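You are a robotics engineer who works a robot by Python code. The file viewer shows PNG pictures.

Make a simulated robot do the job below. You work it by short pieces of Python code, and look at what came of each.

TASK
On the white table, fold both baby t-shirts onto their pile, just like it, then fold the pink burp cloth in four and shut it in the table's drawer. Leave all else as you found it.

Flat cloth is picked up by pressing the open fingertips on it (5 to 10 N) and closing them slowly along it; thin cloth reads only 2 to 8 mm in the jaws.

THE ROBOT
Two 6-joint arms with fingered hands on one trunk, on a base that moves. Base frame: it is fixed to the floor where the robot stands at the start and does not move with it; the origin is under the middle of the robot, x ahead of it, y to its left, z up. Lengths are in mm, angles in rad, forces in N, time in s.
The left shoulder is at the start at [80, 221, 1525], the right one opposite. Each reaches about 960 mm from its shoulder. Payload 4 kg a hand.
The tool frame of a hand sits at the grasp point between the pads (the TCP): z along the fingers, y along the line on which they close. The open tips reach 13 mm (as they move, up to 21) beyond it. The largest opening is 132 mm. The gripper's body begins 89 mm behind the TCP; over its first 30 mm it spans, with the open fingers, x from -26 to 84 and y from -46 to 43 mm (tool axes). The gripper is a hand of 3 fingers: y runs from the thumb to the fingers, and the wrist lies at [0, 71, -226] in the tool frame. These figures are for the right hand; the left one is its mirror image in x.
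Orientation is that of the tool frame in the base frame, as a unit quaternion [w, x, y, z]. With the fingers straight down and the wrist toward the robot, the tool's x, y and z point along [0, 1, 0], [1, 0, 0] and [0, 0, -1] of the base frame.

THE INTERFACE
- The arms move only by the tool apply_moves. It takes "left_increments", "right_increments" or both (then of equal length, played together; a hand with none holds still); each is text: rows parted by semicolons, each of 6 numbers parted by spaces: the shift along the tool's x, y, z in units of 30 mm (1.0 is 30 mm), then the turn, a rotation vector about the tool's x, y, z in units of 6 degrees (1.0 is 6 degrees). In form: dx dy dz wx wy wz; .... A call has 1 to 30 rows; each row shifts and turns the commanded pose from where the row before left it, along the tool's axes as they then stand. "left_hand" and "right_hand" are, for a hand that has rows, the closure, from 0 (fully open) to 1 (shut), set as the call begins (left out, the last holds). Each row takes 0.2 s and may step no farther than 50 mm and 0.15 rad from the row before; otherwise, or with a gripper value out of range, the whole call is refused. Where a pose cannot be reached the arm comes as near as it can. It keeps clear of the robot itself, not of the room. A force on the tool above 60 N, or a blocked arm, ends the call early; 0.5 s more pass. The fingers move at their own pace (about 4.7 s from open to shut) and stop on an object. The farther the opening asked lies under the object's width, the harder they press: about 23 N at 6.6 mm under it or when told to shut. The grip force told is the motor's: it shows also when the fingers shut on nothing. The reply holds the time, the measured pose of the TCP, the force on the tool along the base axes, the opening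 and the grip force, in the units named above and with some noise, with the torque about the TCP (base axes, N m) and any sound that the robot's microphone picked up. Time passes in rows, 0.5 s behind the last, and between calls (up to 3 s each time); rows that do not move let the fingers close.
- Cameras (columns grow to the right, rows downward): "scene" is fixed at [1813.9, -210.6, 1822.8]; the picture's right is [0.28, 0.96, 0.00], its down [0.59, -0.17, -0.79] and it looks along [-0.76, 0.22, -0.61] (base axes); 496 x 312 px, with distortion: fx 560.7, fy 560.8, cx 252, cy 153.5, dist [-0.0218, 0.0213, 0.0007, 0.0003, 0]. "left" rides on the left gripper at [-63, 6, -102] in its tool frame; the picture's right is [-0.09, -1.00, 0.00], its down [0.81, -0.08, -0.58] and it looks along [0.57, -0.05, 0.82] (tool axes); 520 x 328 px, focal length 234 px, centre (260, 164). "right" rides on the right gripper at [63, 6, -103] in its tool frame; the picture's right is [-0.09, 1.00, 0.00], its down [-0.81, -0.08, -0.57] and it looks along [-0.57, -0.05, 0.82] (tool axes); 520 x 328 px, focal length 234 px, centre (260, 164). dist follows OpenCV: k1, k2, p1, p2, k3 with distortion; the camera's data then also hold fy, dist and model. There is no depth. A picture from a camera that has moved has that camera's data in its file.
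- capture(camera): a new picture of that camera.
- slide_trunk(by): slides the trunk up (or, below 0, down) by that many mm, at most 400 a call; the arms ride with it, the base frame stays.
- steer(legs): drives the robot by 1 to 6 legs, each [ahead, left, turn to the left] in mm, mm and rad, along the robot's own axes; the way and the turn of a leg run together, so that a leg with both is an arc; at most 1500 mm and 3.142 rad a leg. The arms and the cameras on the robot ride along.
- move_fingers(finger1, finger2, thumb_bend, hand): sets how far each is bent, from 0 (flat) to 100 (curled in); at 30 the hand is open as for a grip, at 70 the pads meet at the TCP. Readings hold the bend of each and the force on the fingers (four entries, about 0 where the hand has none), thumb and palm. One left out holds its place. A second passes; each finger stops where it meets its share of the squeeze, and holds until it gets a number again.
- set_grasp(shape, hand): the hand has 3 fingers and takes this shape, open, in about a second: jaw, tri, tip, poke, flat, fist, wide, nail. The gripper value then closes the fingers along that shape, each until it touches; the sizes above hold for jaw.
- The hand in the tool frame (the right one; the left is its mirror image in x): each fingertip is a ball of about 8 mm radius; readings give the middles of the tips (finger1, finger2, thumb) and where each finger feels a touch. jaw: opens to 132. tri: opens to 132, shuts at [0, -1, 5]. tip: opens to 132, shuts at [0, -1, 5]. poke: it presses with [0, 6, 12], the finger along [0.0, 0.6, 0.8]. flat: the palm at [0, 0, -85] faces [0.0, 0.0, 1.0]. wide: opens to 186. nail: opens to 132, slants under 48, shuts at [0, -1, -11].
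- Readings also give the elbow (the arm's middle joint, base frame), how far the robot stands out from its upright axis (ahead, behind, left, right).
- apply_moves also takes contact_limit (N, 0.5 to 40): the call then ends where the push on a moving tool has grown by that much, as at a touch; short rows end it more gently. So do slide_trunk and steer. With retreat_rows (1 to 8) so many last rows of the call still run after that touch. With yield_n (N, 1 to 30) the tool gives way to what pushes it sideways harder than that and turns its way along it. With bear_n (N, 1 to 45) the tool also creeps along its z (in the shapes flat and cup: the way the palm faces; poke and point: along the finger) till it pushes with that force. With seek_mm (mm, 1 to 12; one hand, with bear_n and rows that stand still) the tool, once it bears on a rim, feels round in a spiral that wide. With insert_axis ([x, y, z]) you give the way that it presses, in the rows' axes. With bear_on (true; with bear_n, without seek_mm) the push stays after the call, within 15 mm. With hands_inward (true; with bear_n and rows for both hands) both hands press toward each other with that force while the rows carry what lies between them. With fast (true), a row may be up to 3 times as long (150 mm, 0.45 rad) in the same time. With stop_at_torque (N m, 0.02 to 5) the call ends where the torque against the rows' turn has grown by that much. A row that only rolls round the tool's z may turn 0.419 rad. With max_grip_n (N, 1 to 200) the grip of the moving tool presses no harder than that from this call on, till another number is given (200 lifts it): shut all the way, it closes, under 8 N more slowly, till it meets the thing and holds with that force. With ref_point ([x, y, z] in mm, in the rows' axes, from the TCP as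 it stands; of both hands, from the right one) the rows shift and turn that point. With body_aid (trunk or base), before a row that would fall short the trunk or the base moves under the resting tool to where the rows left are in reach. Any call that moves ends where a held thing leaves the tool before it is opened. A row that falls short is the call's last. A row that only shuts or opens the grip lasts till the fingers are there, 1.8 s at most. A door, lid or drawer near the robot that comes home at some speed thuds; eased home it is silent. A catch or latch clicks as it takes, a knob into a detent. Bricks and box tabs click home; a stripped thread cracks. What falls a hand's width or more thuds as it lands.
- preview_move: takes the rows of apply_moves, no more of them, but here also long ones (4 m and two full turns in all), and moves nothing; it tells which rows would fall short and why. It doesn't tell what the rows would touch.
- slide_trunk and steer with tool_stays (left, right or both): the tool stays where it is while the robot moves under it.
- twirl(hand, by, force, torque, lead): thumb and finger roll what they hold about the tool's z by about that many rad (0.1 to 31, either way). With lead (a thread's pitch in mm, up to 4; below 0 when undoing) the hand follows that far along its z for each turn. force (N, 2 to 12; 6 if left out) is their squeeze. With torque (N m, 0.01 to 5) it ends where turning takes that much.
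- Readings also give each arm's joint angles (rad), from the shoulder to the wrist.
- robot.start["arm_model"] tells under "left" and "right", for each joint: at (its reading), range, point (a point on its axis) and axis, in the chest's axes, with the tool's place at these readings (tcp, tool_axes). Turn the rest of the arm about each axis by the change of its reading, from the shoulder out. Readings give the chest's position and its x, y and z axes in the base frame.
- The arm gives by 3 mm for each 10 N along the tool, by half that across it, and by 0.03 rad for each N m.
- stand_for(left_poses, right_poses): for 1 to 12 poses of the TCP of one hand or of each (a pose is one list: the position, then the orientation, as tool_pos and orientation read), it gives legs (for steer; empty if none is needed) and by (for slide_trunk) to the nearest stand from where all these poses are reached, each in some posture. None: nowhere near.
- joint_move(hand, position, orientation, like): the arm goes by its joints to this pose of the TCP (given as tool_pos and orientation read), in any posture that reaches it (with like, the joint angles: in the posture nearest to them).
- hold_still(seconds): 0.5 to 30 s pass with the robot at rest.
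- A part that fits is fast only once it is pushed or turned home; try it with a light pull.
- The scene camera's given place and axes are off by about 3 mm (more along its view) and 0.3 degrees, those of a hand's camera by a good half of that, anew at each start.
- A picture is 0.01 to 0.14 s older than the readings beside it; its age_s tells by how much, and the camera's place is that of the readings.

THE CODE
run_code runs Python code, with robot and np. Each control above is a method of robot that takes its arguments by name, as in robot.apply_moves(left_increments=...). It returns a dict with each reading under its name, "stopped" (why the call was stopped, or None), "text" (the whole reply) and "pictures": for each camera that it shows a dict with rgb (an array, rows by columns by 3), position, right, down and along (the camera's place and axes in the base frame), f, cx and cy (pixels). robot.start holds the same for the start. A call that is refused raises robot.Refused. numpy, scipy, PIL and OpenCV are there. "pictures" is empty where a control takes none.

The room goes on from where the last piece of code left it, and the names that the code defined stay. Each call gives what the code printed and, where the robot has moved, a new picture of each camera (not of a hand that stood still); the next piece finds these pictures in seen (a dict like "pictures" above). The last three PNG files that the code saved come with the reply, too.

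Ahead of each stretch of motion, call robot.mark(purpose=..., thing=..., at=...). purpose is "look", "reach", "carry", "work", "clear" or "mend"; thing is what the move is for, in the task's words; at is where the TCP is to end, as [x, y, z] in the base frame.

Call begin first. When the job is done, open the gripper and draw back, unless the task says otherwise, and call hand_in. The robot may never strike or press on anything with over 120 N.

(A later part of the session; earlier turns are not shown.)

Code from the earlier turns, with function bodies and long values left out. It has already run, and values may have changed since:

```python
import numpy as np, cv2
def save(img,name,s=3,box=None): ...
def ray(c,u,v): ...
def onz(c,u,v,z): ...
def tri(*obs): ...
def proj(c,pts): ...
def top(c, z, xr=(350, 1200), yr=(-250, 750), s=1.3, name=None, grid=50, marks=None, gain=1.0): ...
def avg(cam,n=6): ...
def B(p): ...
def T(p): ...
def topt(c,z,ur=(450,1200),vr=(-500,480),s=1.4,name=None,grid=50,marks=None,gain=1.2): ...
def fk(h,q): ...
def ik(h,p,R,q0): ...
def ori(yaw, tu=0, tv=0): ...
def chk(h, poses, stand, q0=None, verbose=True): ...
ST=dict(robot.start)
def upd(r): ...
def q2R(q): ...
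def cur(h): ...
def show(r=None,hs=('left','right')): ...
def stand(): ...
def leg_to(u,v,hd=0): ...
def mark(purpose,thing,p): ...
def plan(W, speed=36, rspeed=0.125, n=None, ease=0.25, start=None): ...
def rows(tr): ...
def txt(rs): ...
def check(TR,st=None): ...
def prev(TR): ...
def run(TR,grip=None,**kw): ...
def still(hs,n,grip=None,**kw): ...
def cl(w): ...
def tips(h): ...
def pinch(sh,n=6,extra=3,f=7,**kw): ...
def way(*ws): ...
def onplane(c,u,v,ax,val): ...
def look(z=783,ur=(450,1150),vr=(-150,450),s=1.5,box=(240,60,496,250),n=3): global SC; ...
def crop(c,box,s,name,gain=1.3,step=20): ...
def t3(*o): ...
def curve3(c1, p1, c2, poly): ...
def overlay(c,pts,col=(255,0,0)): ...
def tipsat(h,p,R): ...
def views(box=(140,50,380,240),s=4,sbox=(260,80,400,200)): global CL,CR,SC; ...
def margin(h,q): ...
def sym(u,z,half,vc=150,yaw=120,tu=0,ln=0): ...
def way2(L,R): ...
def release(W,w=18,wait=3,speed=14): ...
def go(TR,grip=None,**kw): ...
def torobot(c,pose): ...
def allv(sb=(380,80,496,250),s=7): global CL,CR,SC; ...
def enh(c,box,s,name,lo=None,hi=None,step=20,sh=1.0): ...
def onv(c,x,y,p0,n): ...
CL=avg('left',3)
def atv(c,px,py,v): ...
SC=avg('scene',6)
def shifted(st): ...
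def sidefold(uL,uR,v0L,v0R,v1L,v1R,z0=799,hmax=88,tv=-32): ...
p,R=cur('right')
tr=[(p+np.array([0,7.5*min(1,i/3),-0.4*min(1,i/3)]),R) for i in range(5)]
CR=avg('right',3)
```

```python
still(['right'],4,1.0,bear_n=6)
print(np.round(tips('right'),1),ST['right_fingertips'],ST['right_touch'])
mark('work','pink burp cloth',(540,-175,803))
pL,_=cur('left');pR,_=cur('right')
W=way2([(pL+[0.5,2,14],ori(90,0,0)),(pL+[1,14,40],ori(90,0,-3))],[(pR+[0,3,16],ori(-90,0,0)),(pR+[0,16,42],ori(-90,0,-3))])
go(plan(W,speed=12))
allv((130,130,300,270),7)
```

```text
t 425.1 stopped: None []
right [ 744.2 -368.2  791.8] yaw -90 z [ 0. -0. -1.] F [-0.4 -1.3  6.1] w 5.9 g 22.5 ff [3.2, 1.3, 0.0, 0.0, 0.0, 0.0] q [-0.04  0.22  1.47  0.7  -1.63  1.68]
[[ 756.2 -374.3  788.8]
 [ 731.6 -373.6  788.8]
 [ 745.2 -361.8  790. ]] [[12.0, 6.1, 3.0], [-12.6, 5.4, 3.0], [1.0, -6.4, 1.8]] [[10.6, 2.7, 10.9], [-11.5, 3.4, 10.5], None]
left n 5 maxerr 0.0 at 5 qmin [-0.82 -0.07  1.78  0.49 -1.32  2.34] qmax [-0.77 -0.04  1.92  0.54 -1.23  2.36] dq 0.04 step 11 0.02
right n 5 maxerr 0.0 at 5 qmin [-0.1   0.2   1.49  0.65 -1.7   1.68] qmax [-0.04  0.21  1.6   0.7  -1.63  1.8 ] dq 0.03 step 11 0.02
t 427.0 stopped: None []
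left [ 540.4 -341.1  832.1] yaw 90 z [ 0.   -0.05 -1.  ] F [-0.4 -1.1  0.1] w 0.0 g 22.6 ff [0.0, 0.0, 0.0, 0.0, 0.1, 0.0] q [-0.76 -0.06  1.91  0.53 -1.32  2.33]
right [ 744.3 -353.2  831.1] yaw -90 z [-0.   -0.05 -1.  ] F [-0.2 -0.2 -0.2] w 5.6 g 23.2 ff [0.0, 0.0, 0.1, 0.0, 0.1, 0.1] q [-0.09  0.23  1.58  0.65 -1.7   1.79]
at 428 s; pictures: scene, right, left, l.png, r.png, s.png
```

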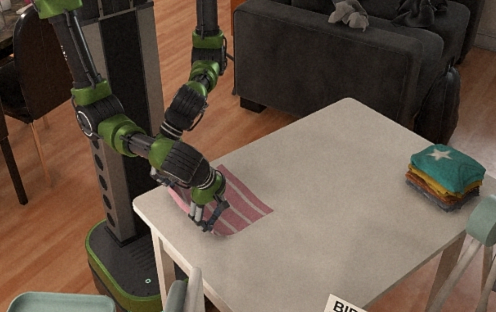

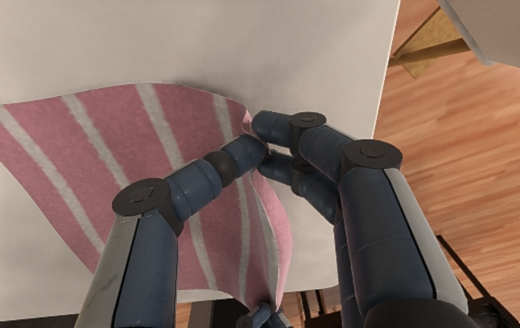

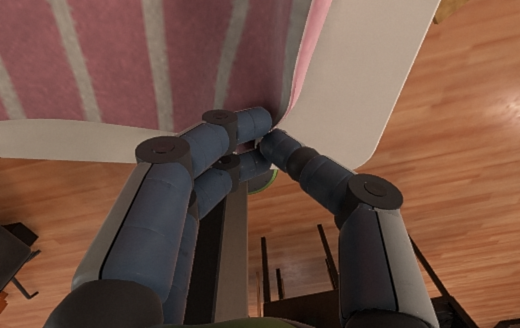

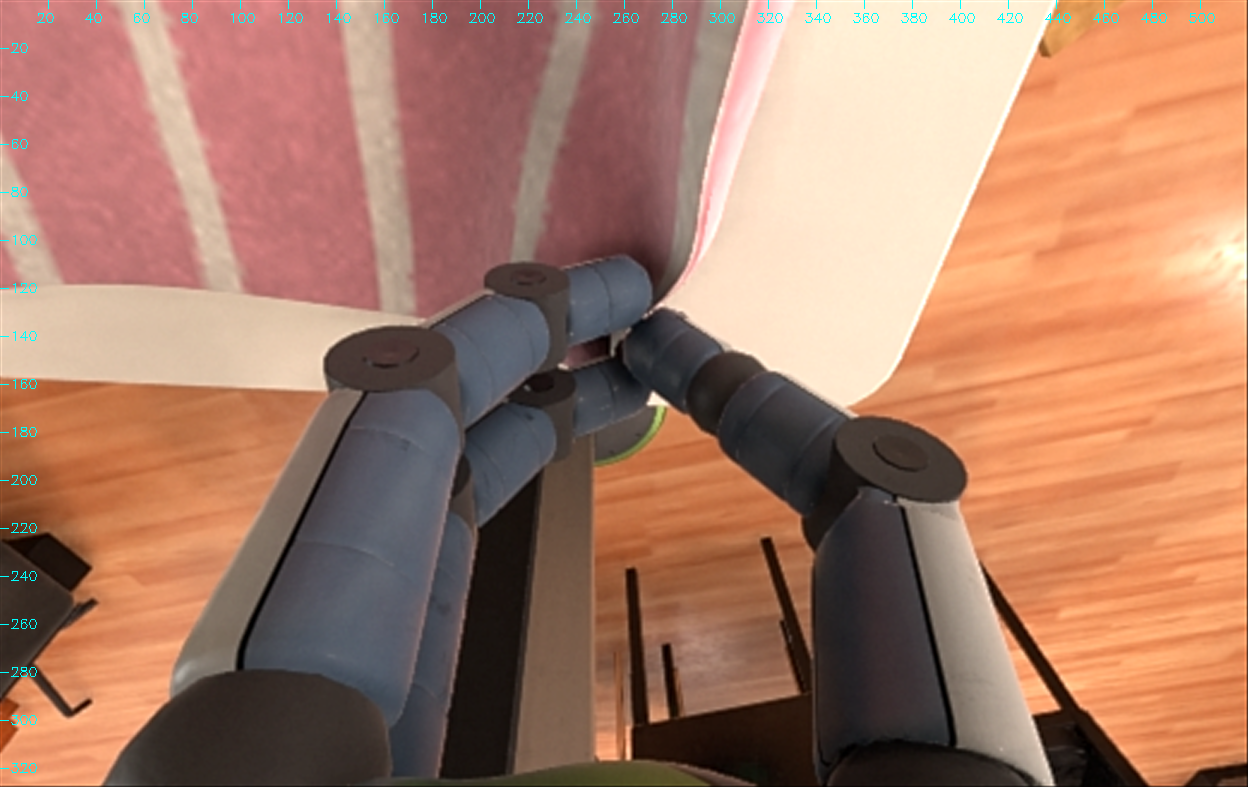

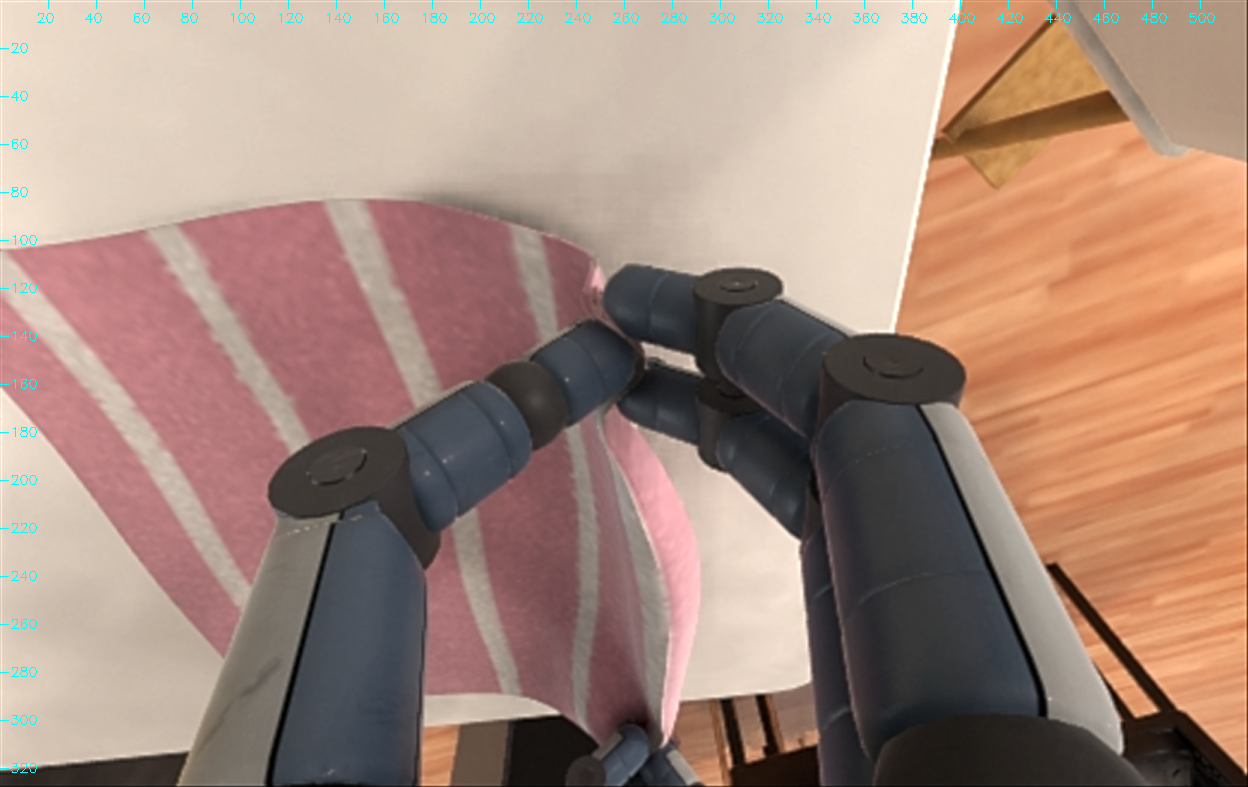

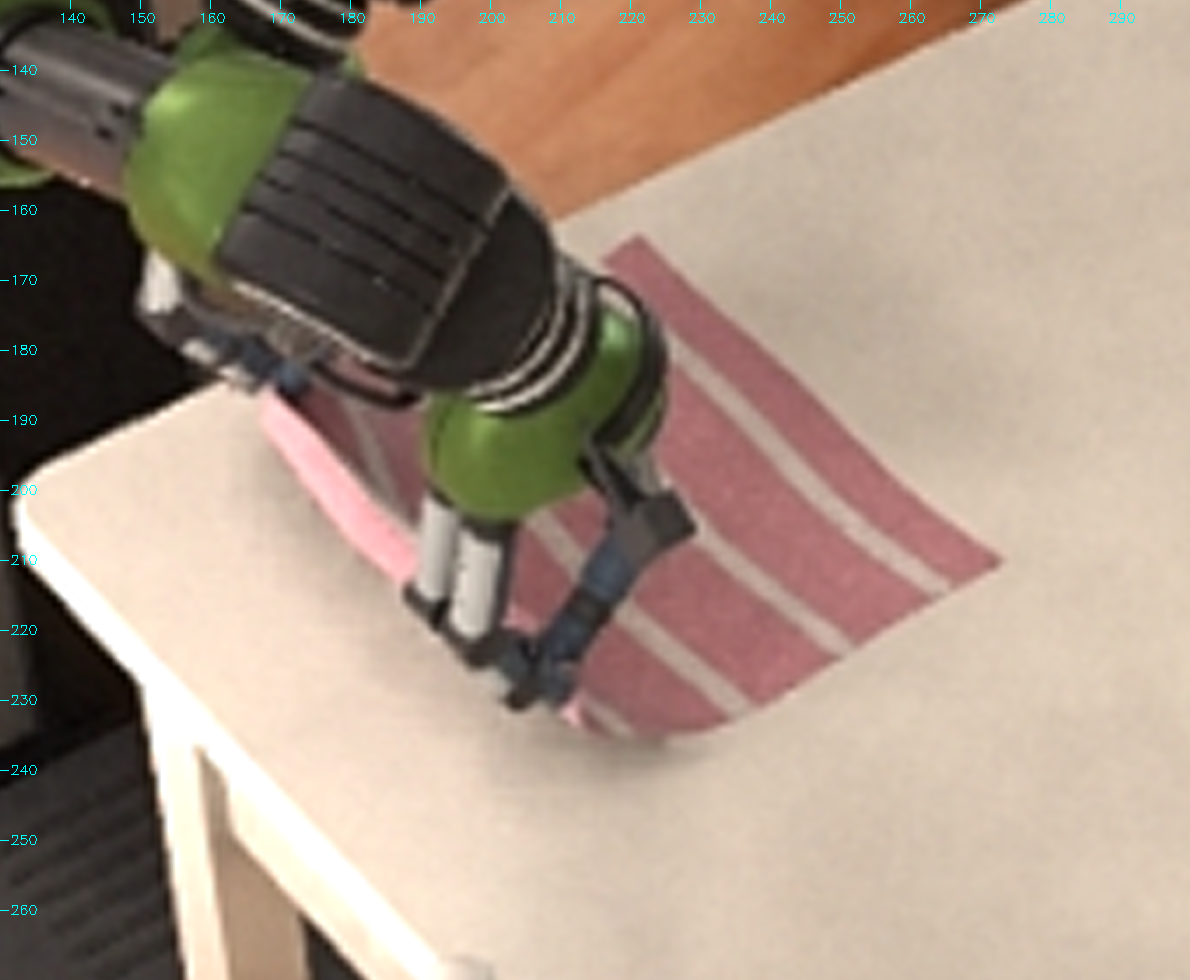

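```python
print(np.round(T(onz(SC,273,210.5,783))),np.round(T(onz(SC,221.5,163.5,783))))
def sw(v,z,tv,uL,uR,dv=-6): return ([uL,v,z],ori(90,0,tv)),([uR,v+dv,z],ori(-90,0,tv))
P=[sw(-316,851,-7,540.5,746,-9),sw(-286,868,-12,540.5,747.5,-7),sw(-252,869,-16,540.5,749,-6),sw(-218,850,-19,540.5,750,-6),sw(-192,825,-20,540.5,750.5,-6),sw(-184,814,-20,540.5,750.5,-6)]
TRp=plan(way2([a for a,b in P],[b for a,b in P]),speed=18); print(prev(TRp))
go(TRp)
allv((170,120,320,250),7)
```

```text
[ 770. -160.  783.] [ 520. -149.  783.]
every row is in reach
left fingertips at the last pose, as now bent (base frame): [[580.0, 43.0, 808.0], [559.0, 31.0, 811.0], [573.0, 28.0, 814.0]]
right fingertips at the last pose, as now bent (base frame): [[780.0, 111.0, 813.0], [757.0, 102.0, 813.0], [764.0, 117.0, 811.0]]
None
left n 14 maxerr 0.0 at 14 qmin [-0.77 -0.34  1.91  0.53 -1.54  1.69] qmax [-0.1  -0.07  2.13  1.04 -1.31  2.34] dq 0.08 step 18 0.04
right n 14 maxerr 0.0 at 1 qmin [-0.54  0.21  1.22  0.3  -1.73  1.8 ] qmax [-0.1   0.44  1.62  0.65 -1.49  2.12] dq 0.06 step 18 0.04
t 434.7 stopped: None []
left [ 541.  -182.7  814.5] yaw 90 z [ 0.   -0.35 -0.94] F [ 3.4 -1.3  0.8] w 0.0 g 22.8 ff [0.1, 0.1, 0.0, 0.0, 0.0, 0.0] q [-0.09 -0.33  1.99  1.04 -1.54  1.7 ]
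right [ 750.3 -188.5  814.1] yaw -90 z [ 0.   -0.34 -0.94] F [-2.5  1.1 -0.4] w 5.2 g 22.9 ff [0.1, 0.1, 0.0, 0.0, 0.0, 0.0] q [-0.54  0.46  1.21  0.3  -1.49  2.12]
at 436 s; pictures: scene, right, left, l.png, r.png, s.png
```

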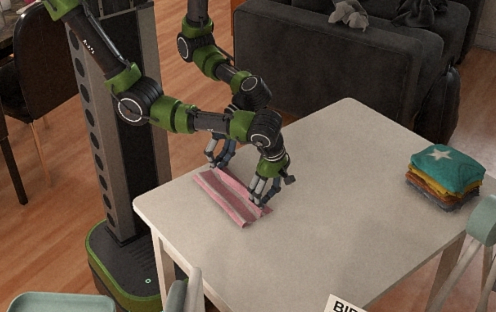

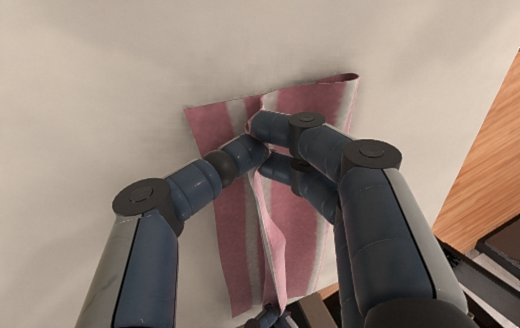

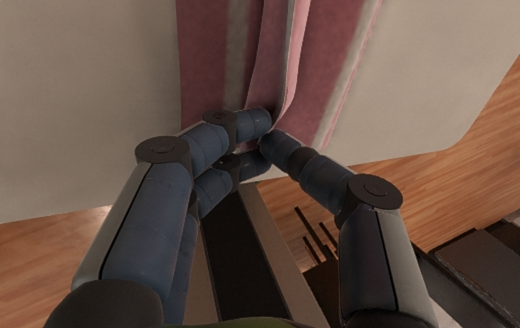

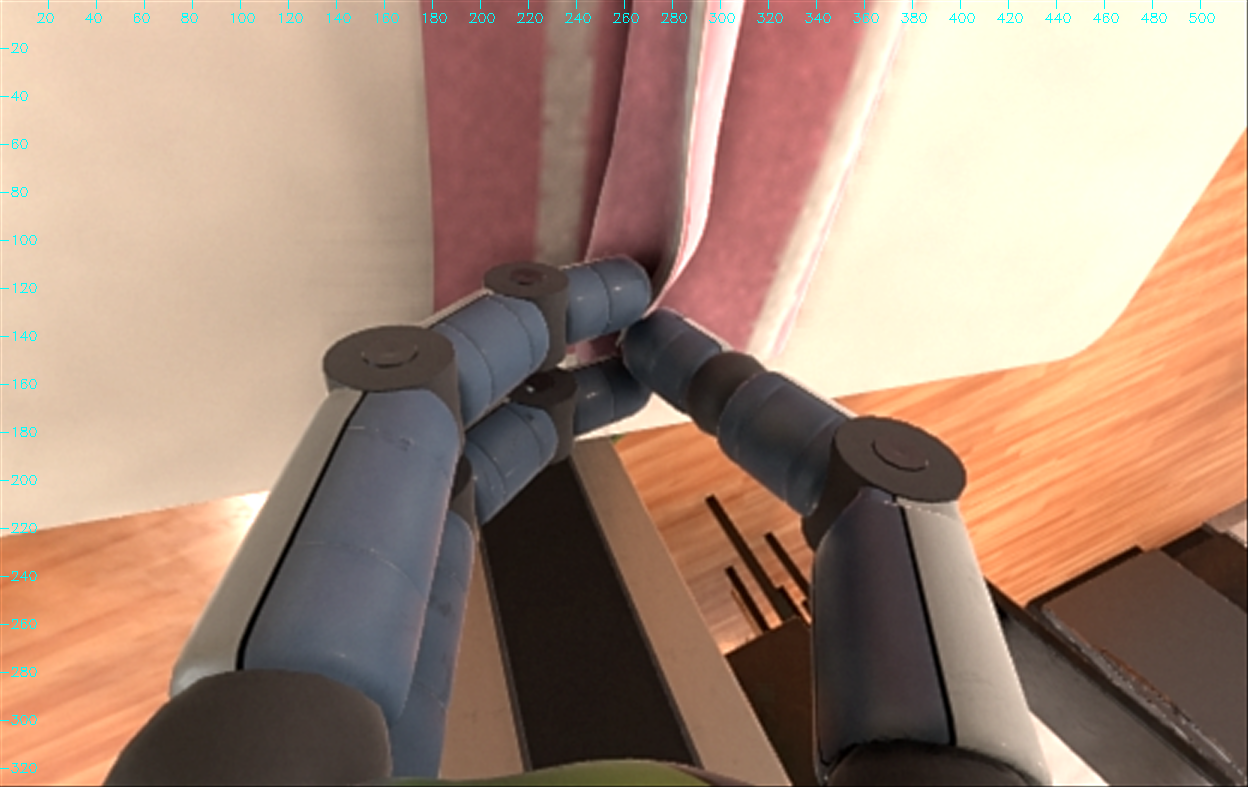

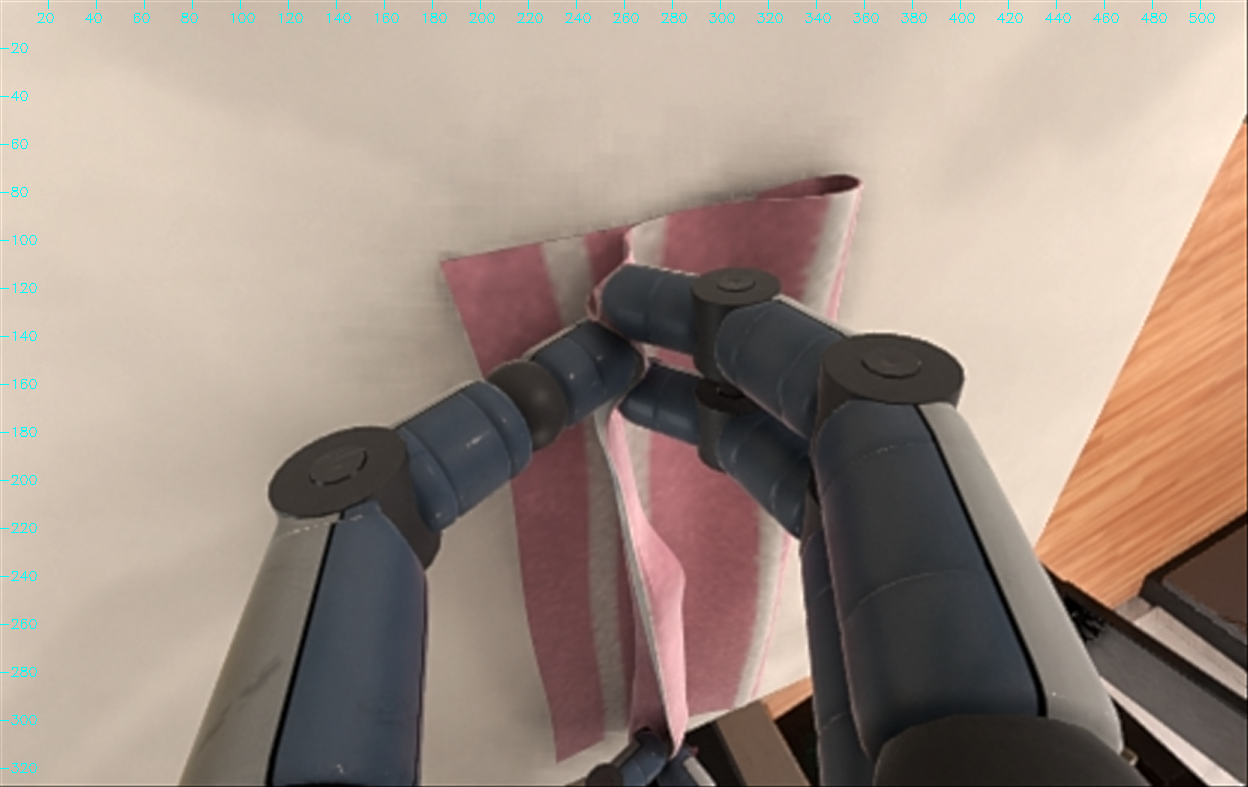

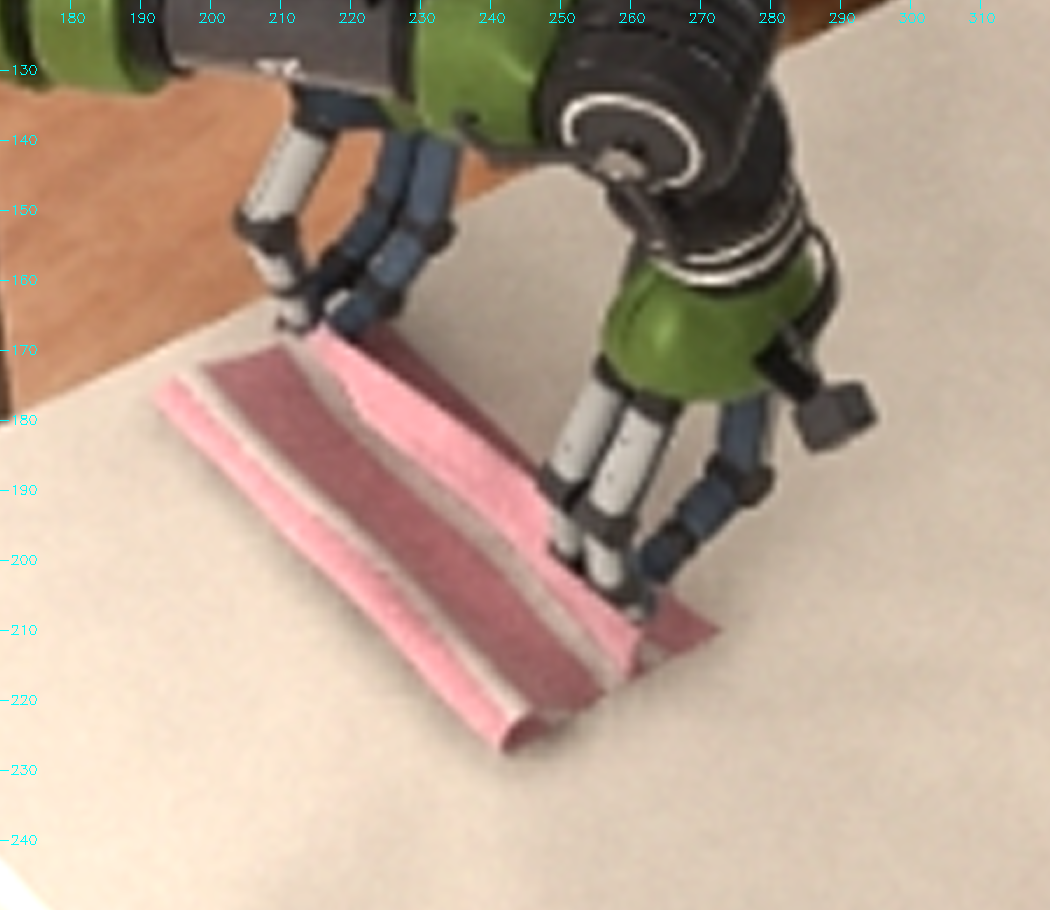

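```python
print('far-left corner',t3((CR,184,109),(SC,273,210)))
print('near-left',np.round(T(onz(CR,232,317,782))))
print('fold far',t3((CR,358,76),(SC,241.5,227)))
print('stripe2 far',t3((CR,270,92),(SC,258,217.5)))
print('stripe3 far',t3((CR,349,82),(SC,244,221.5)))
print('fold near',t3((CR,313,292),(SC,192,177)),t3((CL,322,152),(SC,192,177)))
print('left edge',[np.round(T(onz(CL,*p,782))) for p in [(181,125),(178,60),(175,0)]])
print('fold L',[np.round(T(onz(CL,*p,790))) for p in [(325,145),(350,75),(378,0)]])
print('fold R',[np.round(T(onz(CR,*p,790))) for p in [(358,76),(349,130),(330,230),(314,288)]])
```

```text
far-left corner (array([ 767., -157.,  781.]), [0.1, 0.1])
near-left [ 524. -144.  782.]
fold far (array([ 768., -266.,  787.]), [1.2, 1.2])
stripe2 far (array([ 767., -208.,  783.]), [0.8, 0.8])
stripe3 far (array([ 766., -254.,  795.]), [1.3, 1.3])
fold near (array([ 511., -247.,  783.]), [5.0, 5.0]) (array([ 512., -250.,  781.]), [2.3, 2.3])
left edge [array([ 542., -147.,  782.]), array([ 576., -149.,  782.]), array([ 600., -150.,  782.])]
fold L [array([ 522., -245.,  790.]), array([ 572., -248.,  790.]), array([ 610., -251.,  790.])]
fold R [array([ 768., -264.,  790.]), array([ 731., -263.,  790.]), array([ 625., -257.,  790.]), array([ 526., -243.,  790.])]
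at 436 s; pictures: none, as the robot has not moved
```

```python
mark('mend','pink burp cloth',(541,-210,812))
def sw2(vL,vR,z,tv,uL=541.5,uR=750): return ([uL,vL,z],ori(90,0,tv)),([uR,vR,z],ori(-90,0,tv))
P=[sw2(-205,-209,836,-19),sw2(-245,-247,860,-16),sw2(-284,-285,868,-13)]
T1=plan(way2([a for a,b in P],[b for a,b in P]),speed=20)
go(T1)
allv((150,120,300,250),7)
```

```text
left n 8 maxerr 0.0 at 8 qmin [-0.53 -0.34  2.    0.78 -1.54  1.69] qmax [-0.09 -0.22  2.11  1.05 -1.38  2.15] dq 0.08 step 18 0.02
right n 8 maxerr 0.0 at 4 qmin [-0.54  0.31  1.22  0.3  -1.72  2.01] qmax [-0.32  0.45  1.58  0.45 -1.49  2.12] dq 0.07 step 18 0.02
t 438.2 stopped: None []
left [ 541.3 -284.   867.3] yaw 90 z [ 0.   -0.22 -0.97] F [ 2.9 -0.6  0.5] w 0.0 g 23.4 ff [0.1, 0.0, 0.0, 0.1, 0.0, 0.0] q [-0.53 -0.2   2.1   0.78 -1.38  2.15]
right [ 750.4 -285.5  867.5] yaw -90 z [-0.   -0.22 -0.97] F [-2.2  1.  -0.3] w 5.2 g 22.6 ff [0.0, 0.0, 0.1, 0.1, 0.0, 0.0] q [-0.31  0.32  1.57  0.45 -1.72  2.  ]
at 439 s; pictures: scene, right, left, l.png, r.png, s.png
```

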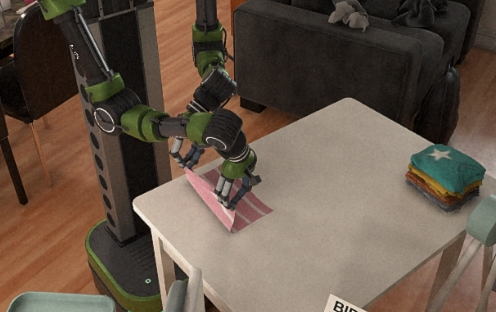

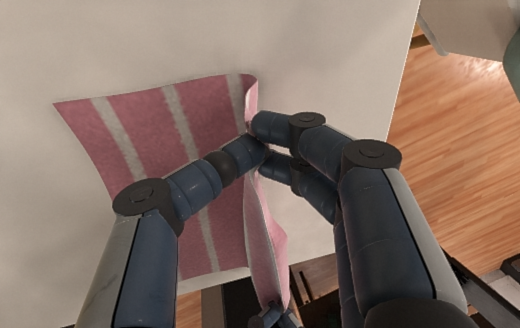

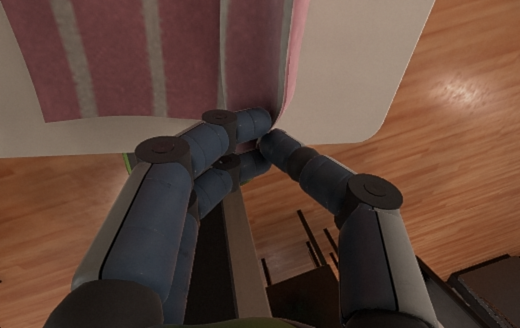

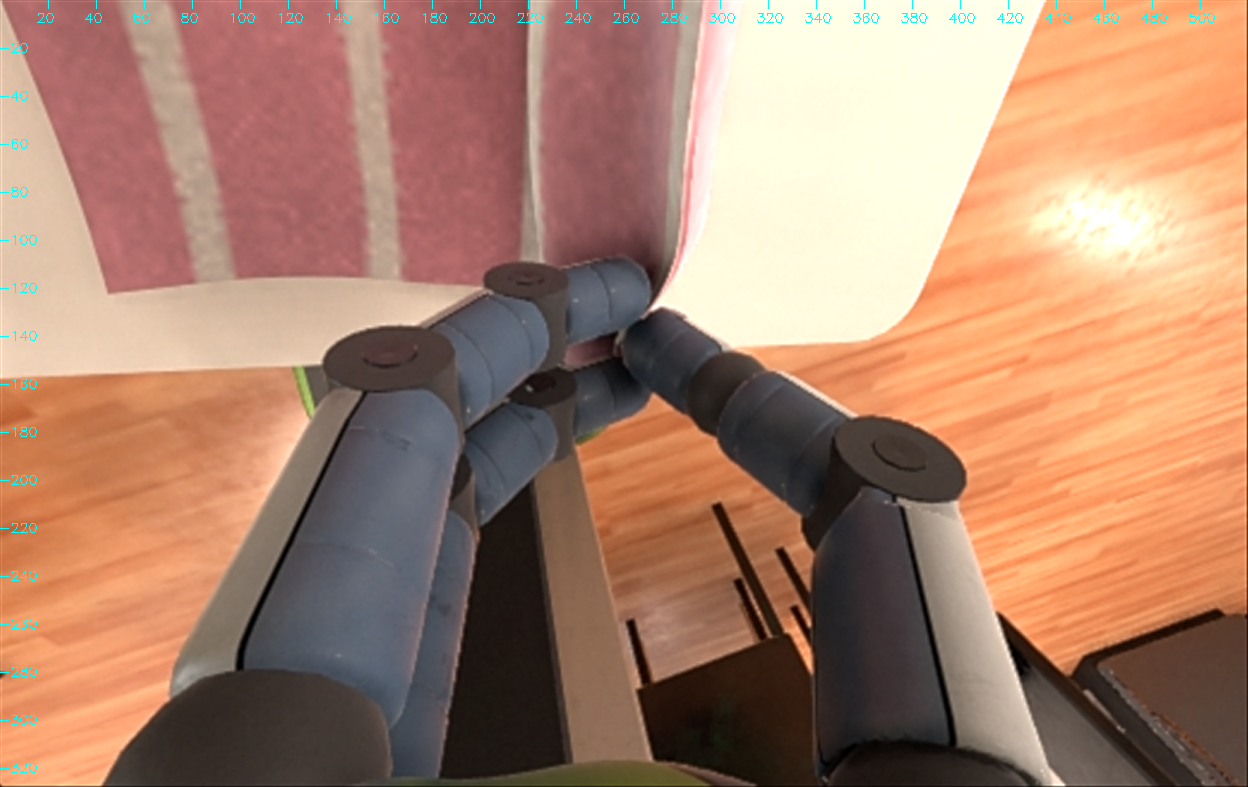

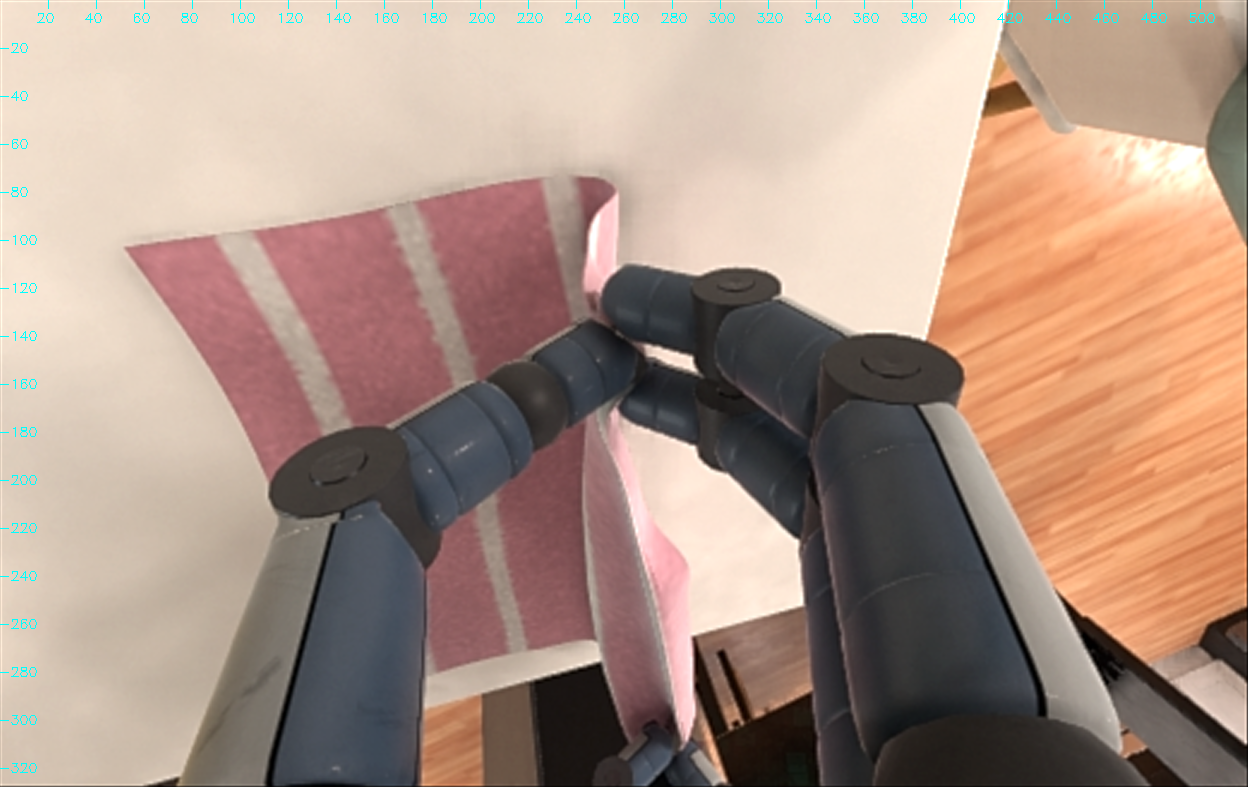

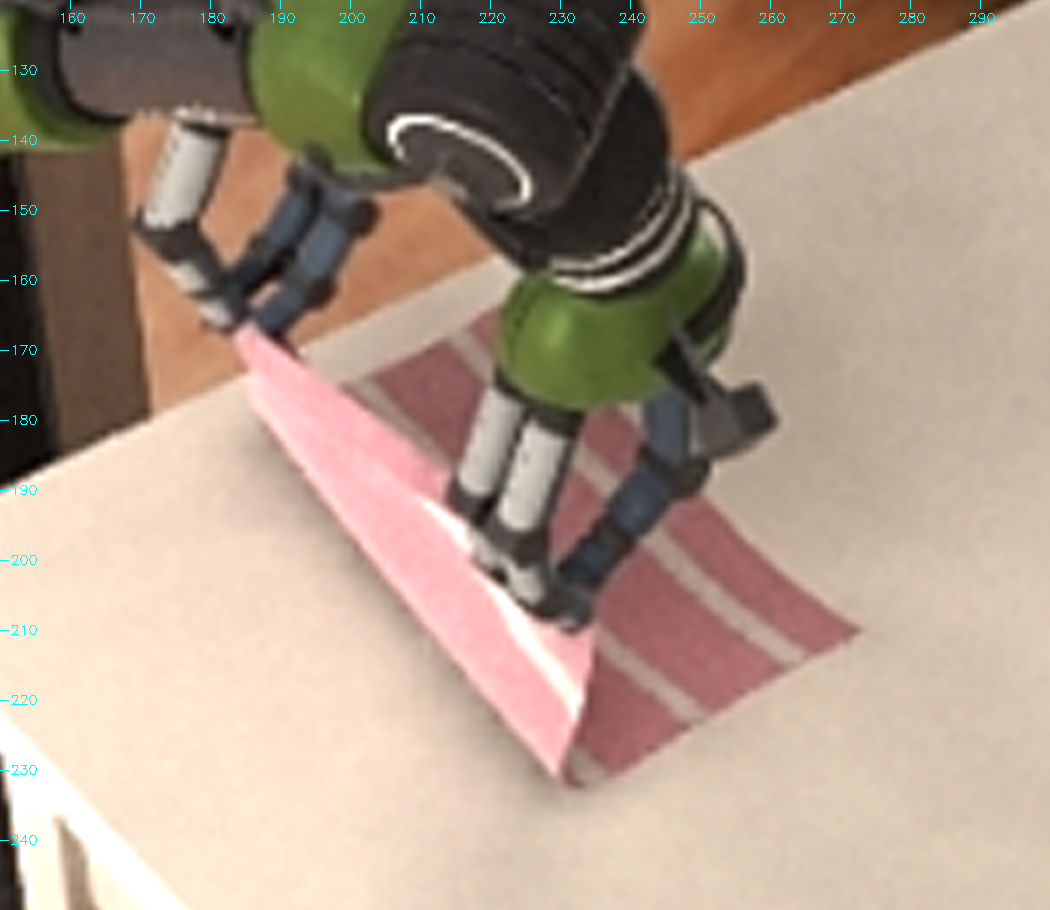

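```python
mark('work','pink burp cloth',(541,-210,812))
P=[sw2(-254,-253,852,-17),sw2(-226,-225,828,-19),sw2(-212,-211,812,-20)]
go(plan(way2([a for a,b in P],[b for a,b in P]),speed=15))
allv((170,120,320,250),7)
```

```text
left n 8 maxerr 0.0 at 2 qmin [-0.53 -0.33  1.98  0.78 -1.44  1.75] qmax [-0.2  -0.22  2.1   1.03 -1.37  2.15] dq 0.07 step 15 0.03
right n 8 maxerr 0.0 at 7 qmin [-0.51  0.31  1.27  0.3  -1.72  2.  ] qmax [-0.32  0.41  1.58  0.45 -1.51  2.09] dq 0.05 step 15 0.03
t 441.9 stopped: None []
left [ 541.8 -212.3  812.3] yaw 90 z [-0.   -0.34 -0.94] F [ 3.3 -1.2  0.8] w 0.0 g 23.1 ff [0.0, 0.1, 0.0, 0.0, 0.0, 0.0] q [-0.2  -0.31  1.98  1.02 -1.45  1.75]
right [ 750.3 -210.8  811.7] yaw -90 z [-0.   -0.34 -0.94] F [-2.1  0.9 -0.2] w 5.2 g 23.2 ff [0.1, 0.0, 0.1, 0.0, 0.1, 0.0] q [-0.5   0.42  1.26  0.3  -1.51  2.08]
at 443 s; pictures: scene, right, left, l.png, r.png, s.png
```

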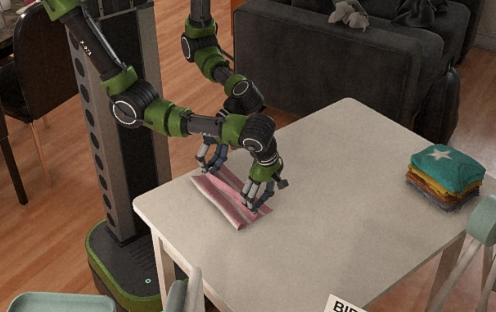

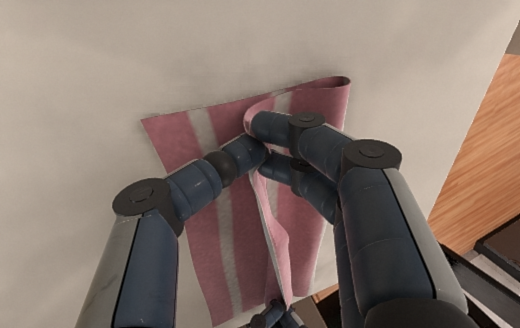

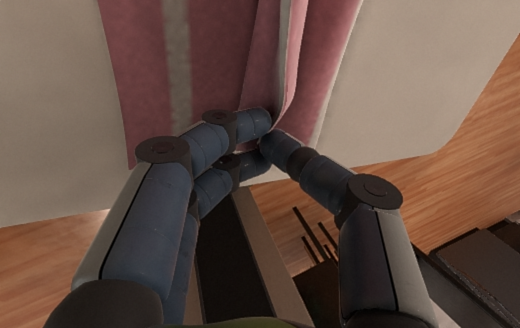

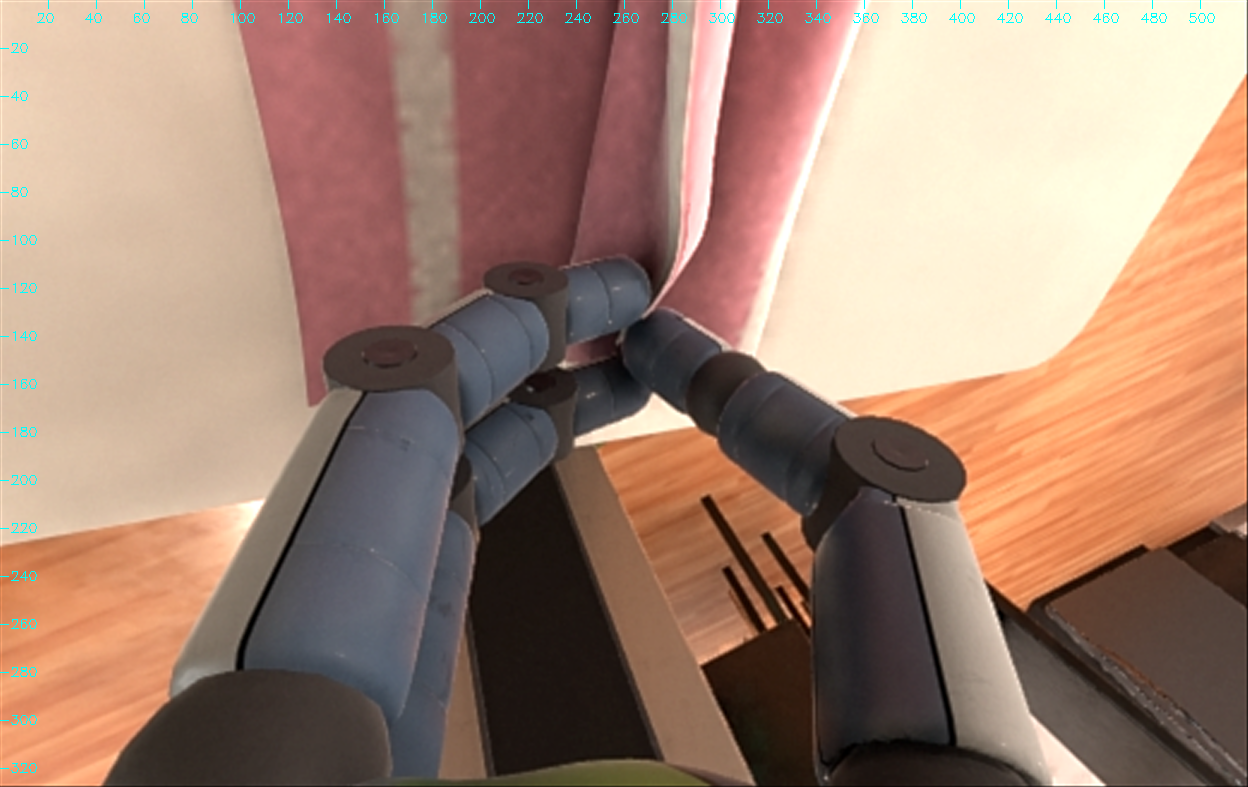

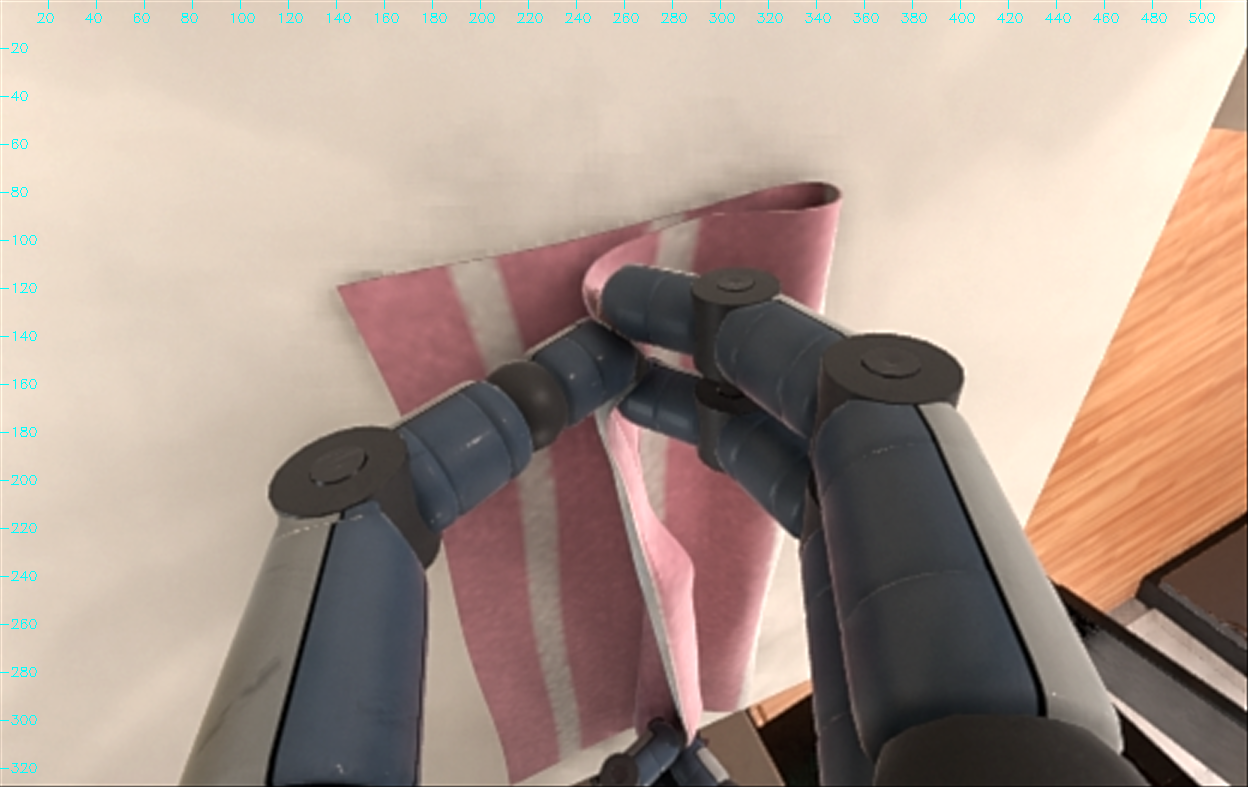

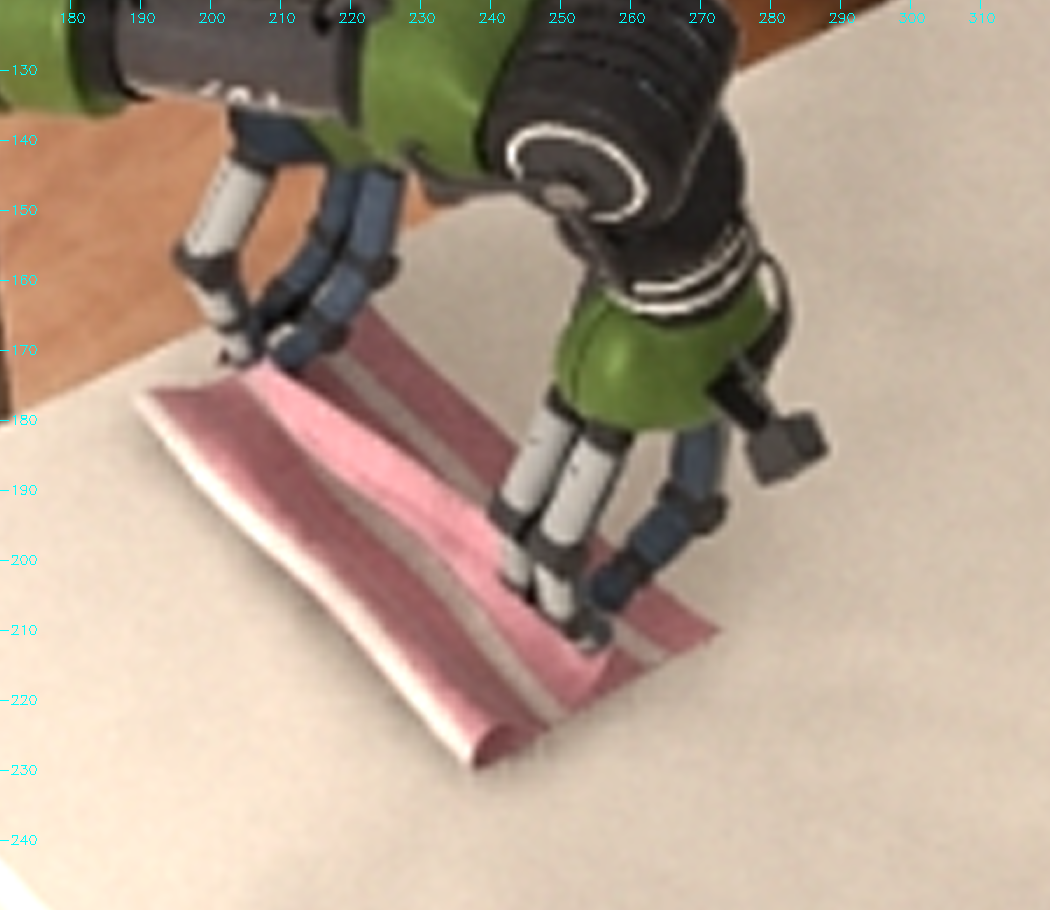

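```python
print('far-left corner',t3((CR,141,119),(SC,273,210)))
print('near-left',t3((CR,212,326),(CL,128,169)))
print('fold far',t3((CR,350,81),(SC,237.5,229)))
print('stripe2 far',t3((CR,283,93),(SC,250,222)))
print('stripe2 near',[np.round(T(onz(SC,204,173.5,z))) for z in (783,786,790)])
print('fold near',t3((CR,308,296),(SC,189.5,176.5)))
print('fold L',[np.round(T(onz(CL,*p,790))) for p in [(317,145),(335,75),(358,0)]])
print('fold R',[np.round(T(onz(CR,*p,790))) for p in [(350,81),(342,130),(324,230),(309,292)]])
```

```text
far-left corner (array([ 768., -158.,  782.]), [0.1, 0.1])
near-left (array([ 515., -143.,  777.]), [0.8, 0.8])
fold far (array([ 768., -280.,  788.]), [1.8, 1.8])
stripe2 far (array([ 767., -237.,  785.]), [0.5, 0.5])
stripe2 near [array([ 526., -216.,  783.]), array([ 529., -218.,  786.]), array([ 534., -221.,  790.])]
fold near (array([ 516., -259.,  788.]), [1.2, 1.2])
fold L [array([ 525., -265.,  790.]), array([ 573., -265.,  790.]), array([ 609., -266.,  790.])]
fold R [array([ 767., -279.,  790.]), array([ 734., -278.,  790.]), array([ 631., -271.,  790.]), array([ 526., -259.,  790.])]
at 443 s; pictures: none, as the robot has not moved
```

```python
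P=[sw2(-211,-203,811,-20)]
go(plan(way2([a for a,b in P],[b for a,b in P]),speed=5))
mark('clear','pink burp cloth',(545,-150,865))
P=[sw2(-196,-190,809,-17),sw2(-174,-170,808,-12),sw2(-152,-152,822,-8),sw2(-146,-148,865,-4)]
release(way2([a for a,b in P],[b for a,b in P]),w=22,speed=12)
allv((170,120,320,250),7)
```

```text
left n 2 maxerr 0.0 at 1 qmin [-0.2  -0.33  1.98  1.03 -1.45  1.74] qmax [-0.2  -0.32  1.98  1.03 -1.45  1.75] dq 0.00 step 1 0.00
right n 2 maxerr 0.0 at 2 qmin [-0.52  0.41  1.25  0.3  -1.51  2.09] qmax [-0.51  0.42  1.27  0.31 -1.5   2.1 ] dq 0.01 step 4 0.00
t 444.1 stopped: None []
left [ 541.6 -210.6  810.3] yaw 90 z [-0.   -0.34 -0.94] F [ 3.  -1.4  0.9] w 0.0 g 23.0 ff [0.0, 0.0, 0.0, 0.0, 0.0, 0.1] q [-0.2  -0.31  1.97  1.02 -1.45  1.75]
right [ 750.1 -203.1  811.6] yaw -90 z [ 0.   -0.34 -0.94] F [-2.3  0.2 -0.6] w 5.2 g 23.3 ff [0.0, 0.0, 0.2, 0.0, 0.0, 0.1] q [-0.51  0.43  1.24  0.3  -1.5   2.09]
left n 14 maxerr 0.0 at 5 qmin [-0.2  -0.33  1.98  0.76 -1.71  1.74] qmax [-0.13 -0.31  2.22  1.03 -1.45  1.93] dq 0.05 step 13 0.05
right n 14 maxerr 0.0 at 4 qmin [-0.52  0.42  1.24  0.3  -1.5   2.08] qmax [-0.5   0.43  1.4   0.54 -1.41  2.13] dq 0.04 step 12 0.05
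t 449.1 stopped: None []
left [ 540.6 -147.1  864.8] yaw 90 z [ 0.   -0.07 -1.  ] F [ 0.3 -0.8  0.1] w 23.1 g 0.1 ff [0.0, 0.0, 0.0, 0.0, 0.0, 0.1] q [-0.18 -0.3   2.21  0.76 -1.7   1.93]
right [ 750.2 -147.9  864.8] yaw -90 z [ 0.   -0.08 -1.  ] F [ 0.5  0.5 -0.7] w 20.6 g 0.0 ff [0.0, 0.0, 0.0, 0.0, 0.0, 0.0] q [-0.5   0.43  1.39  0.54 -1.49  2.12]
at 449 s; pictures: scene, right, left, l.png, r.png, s.png
```

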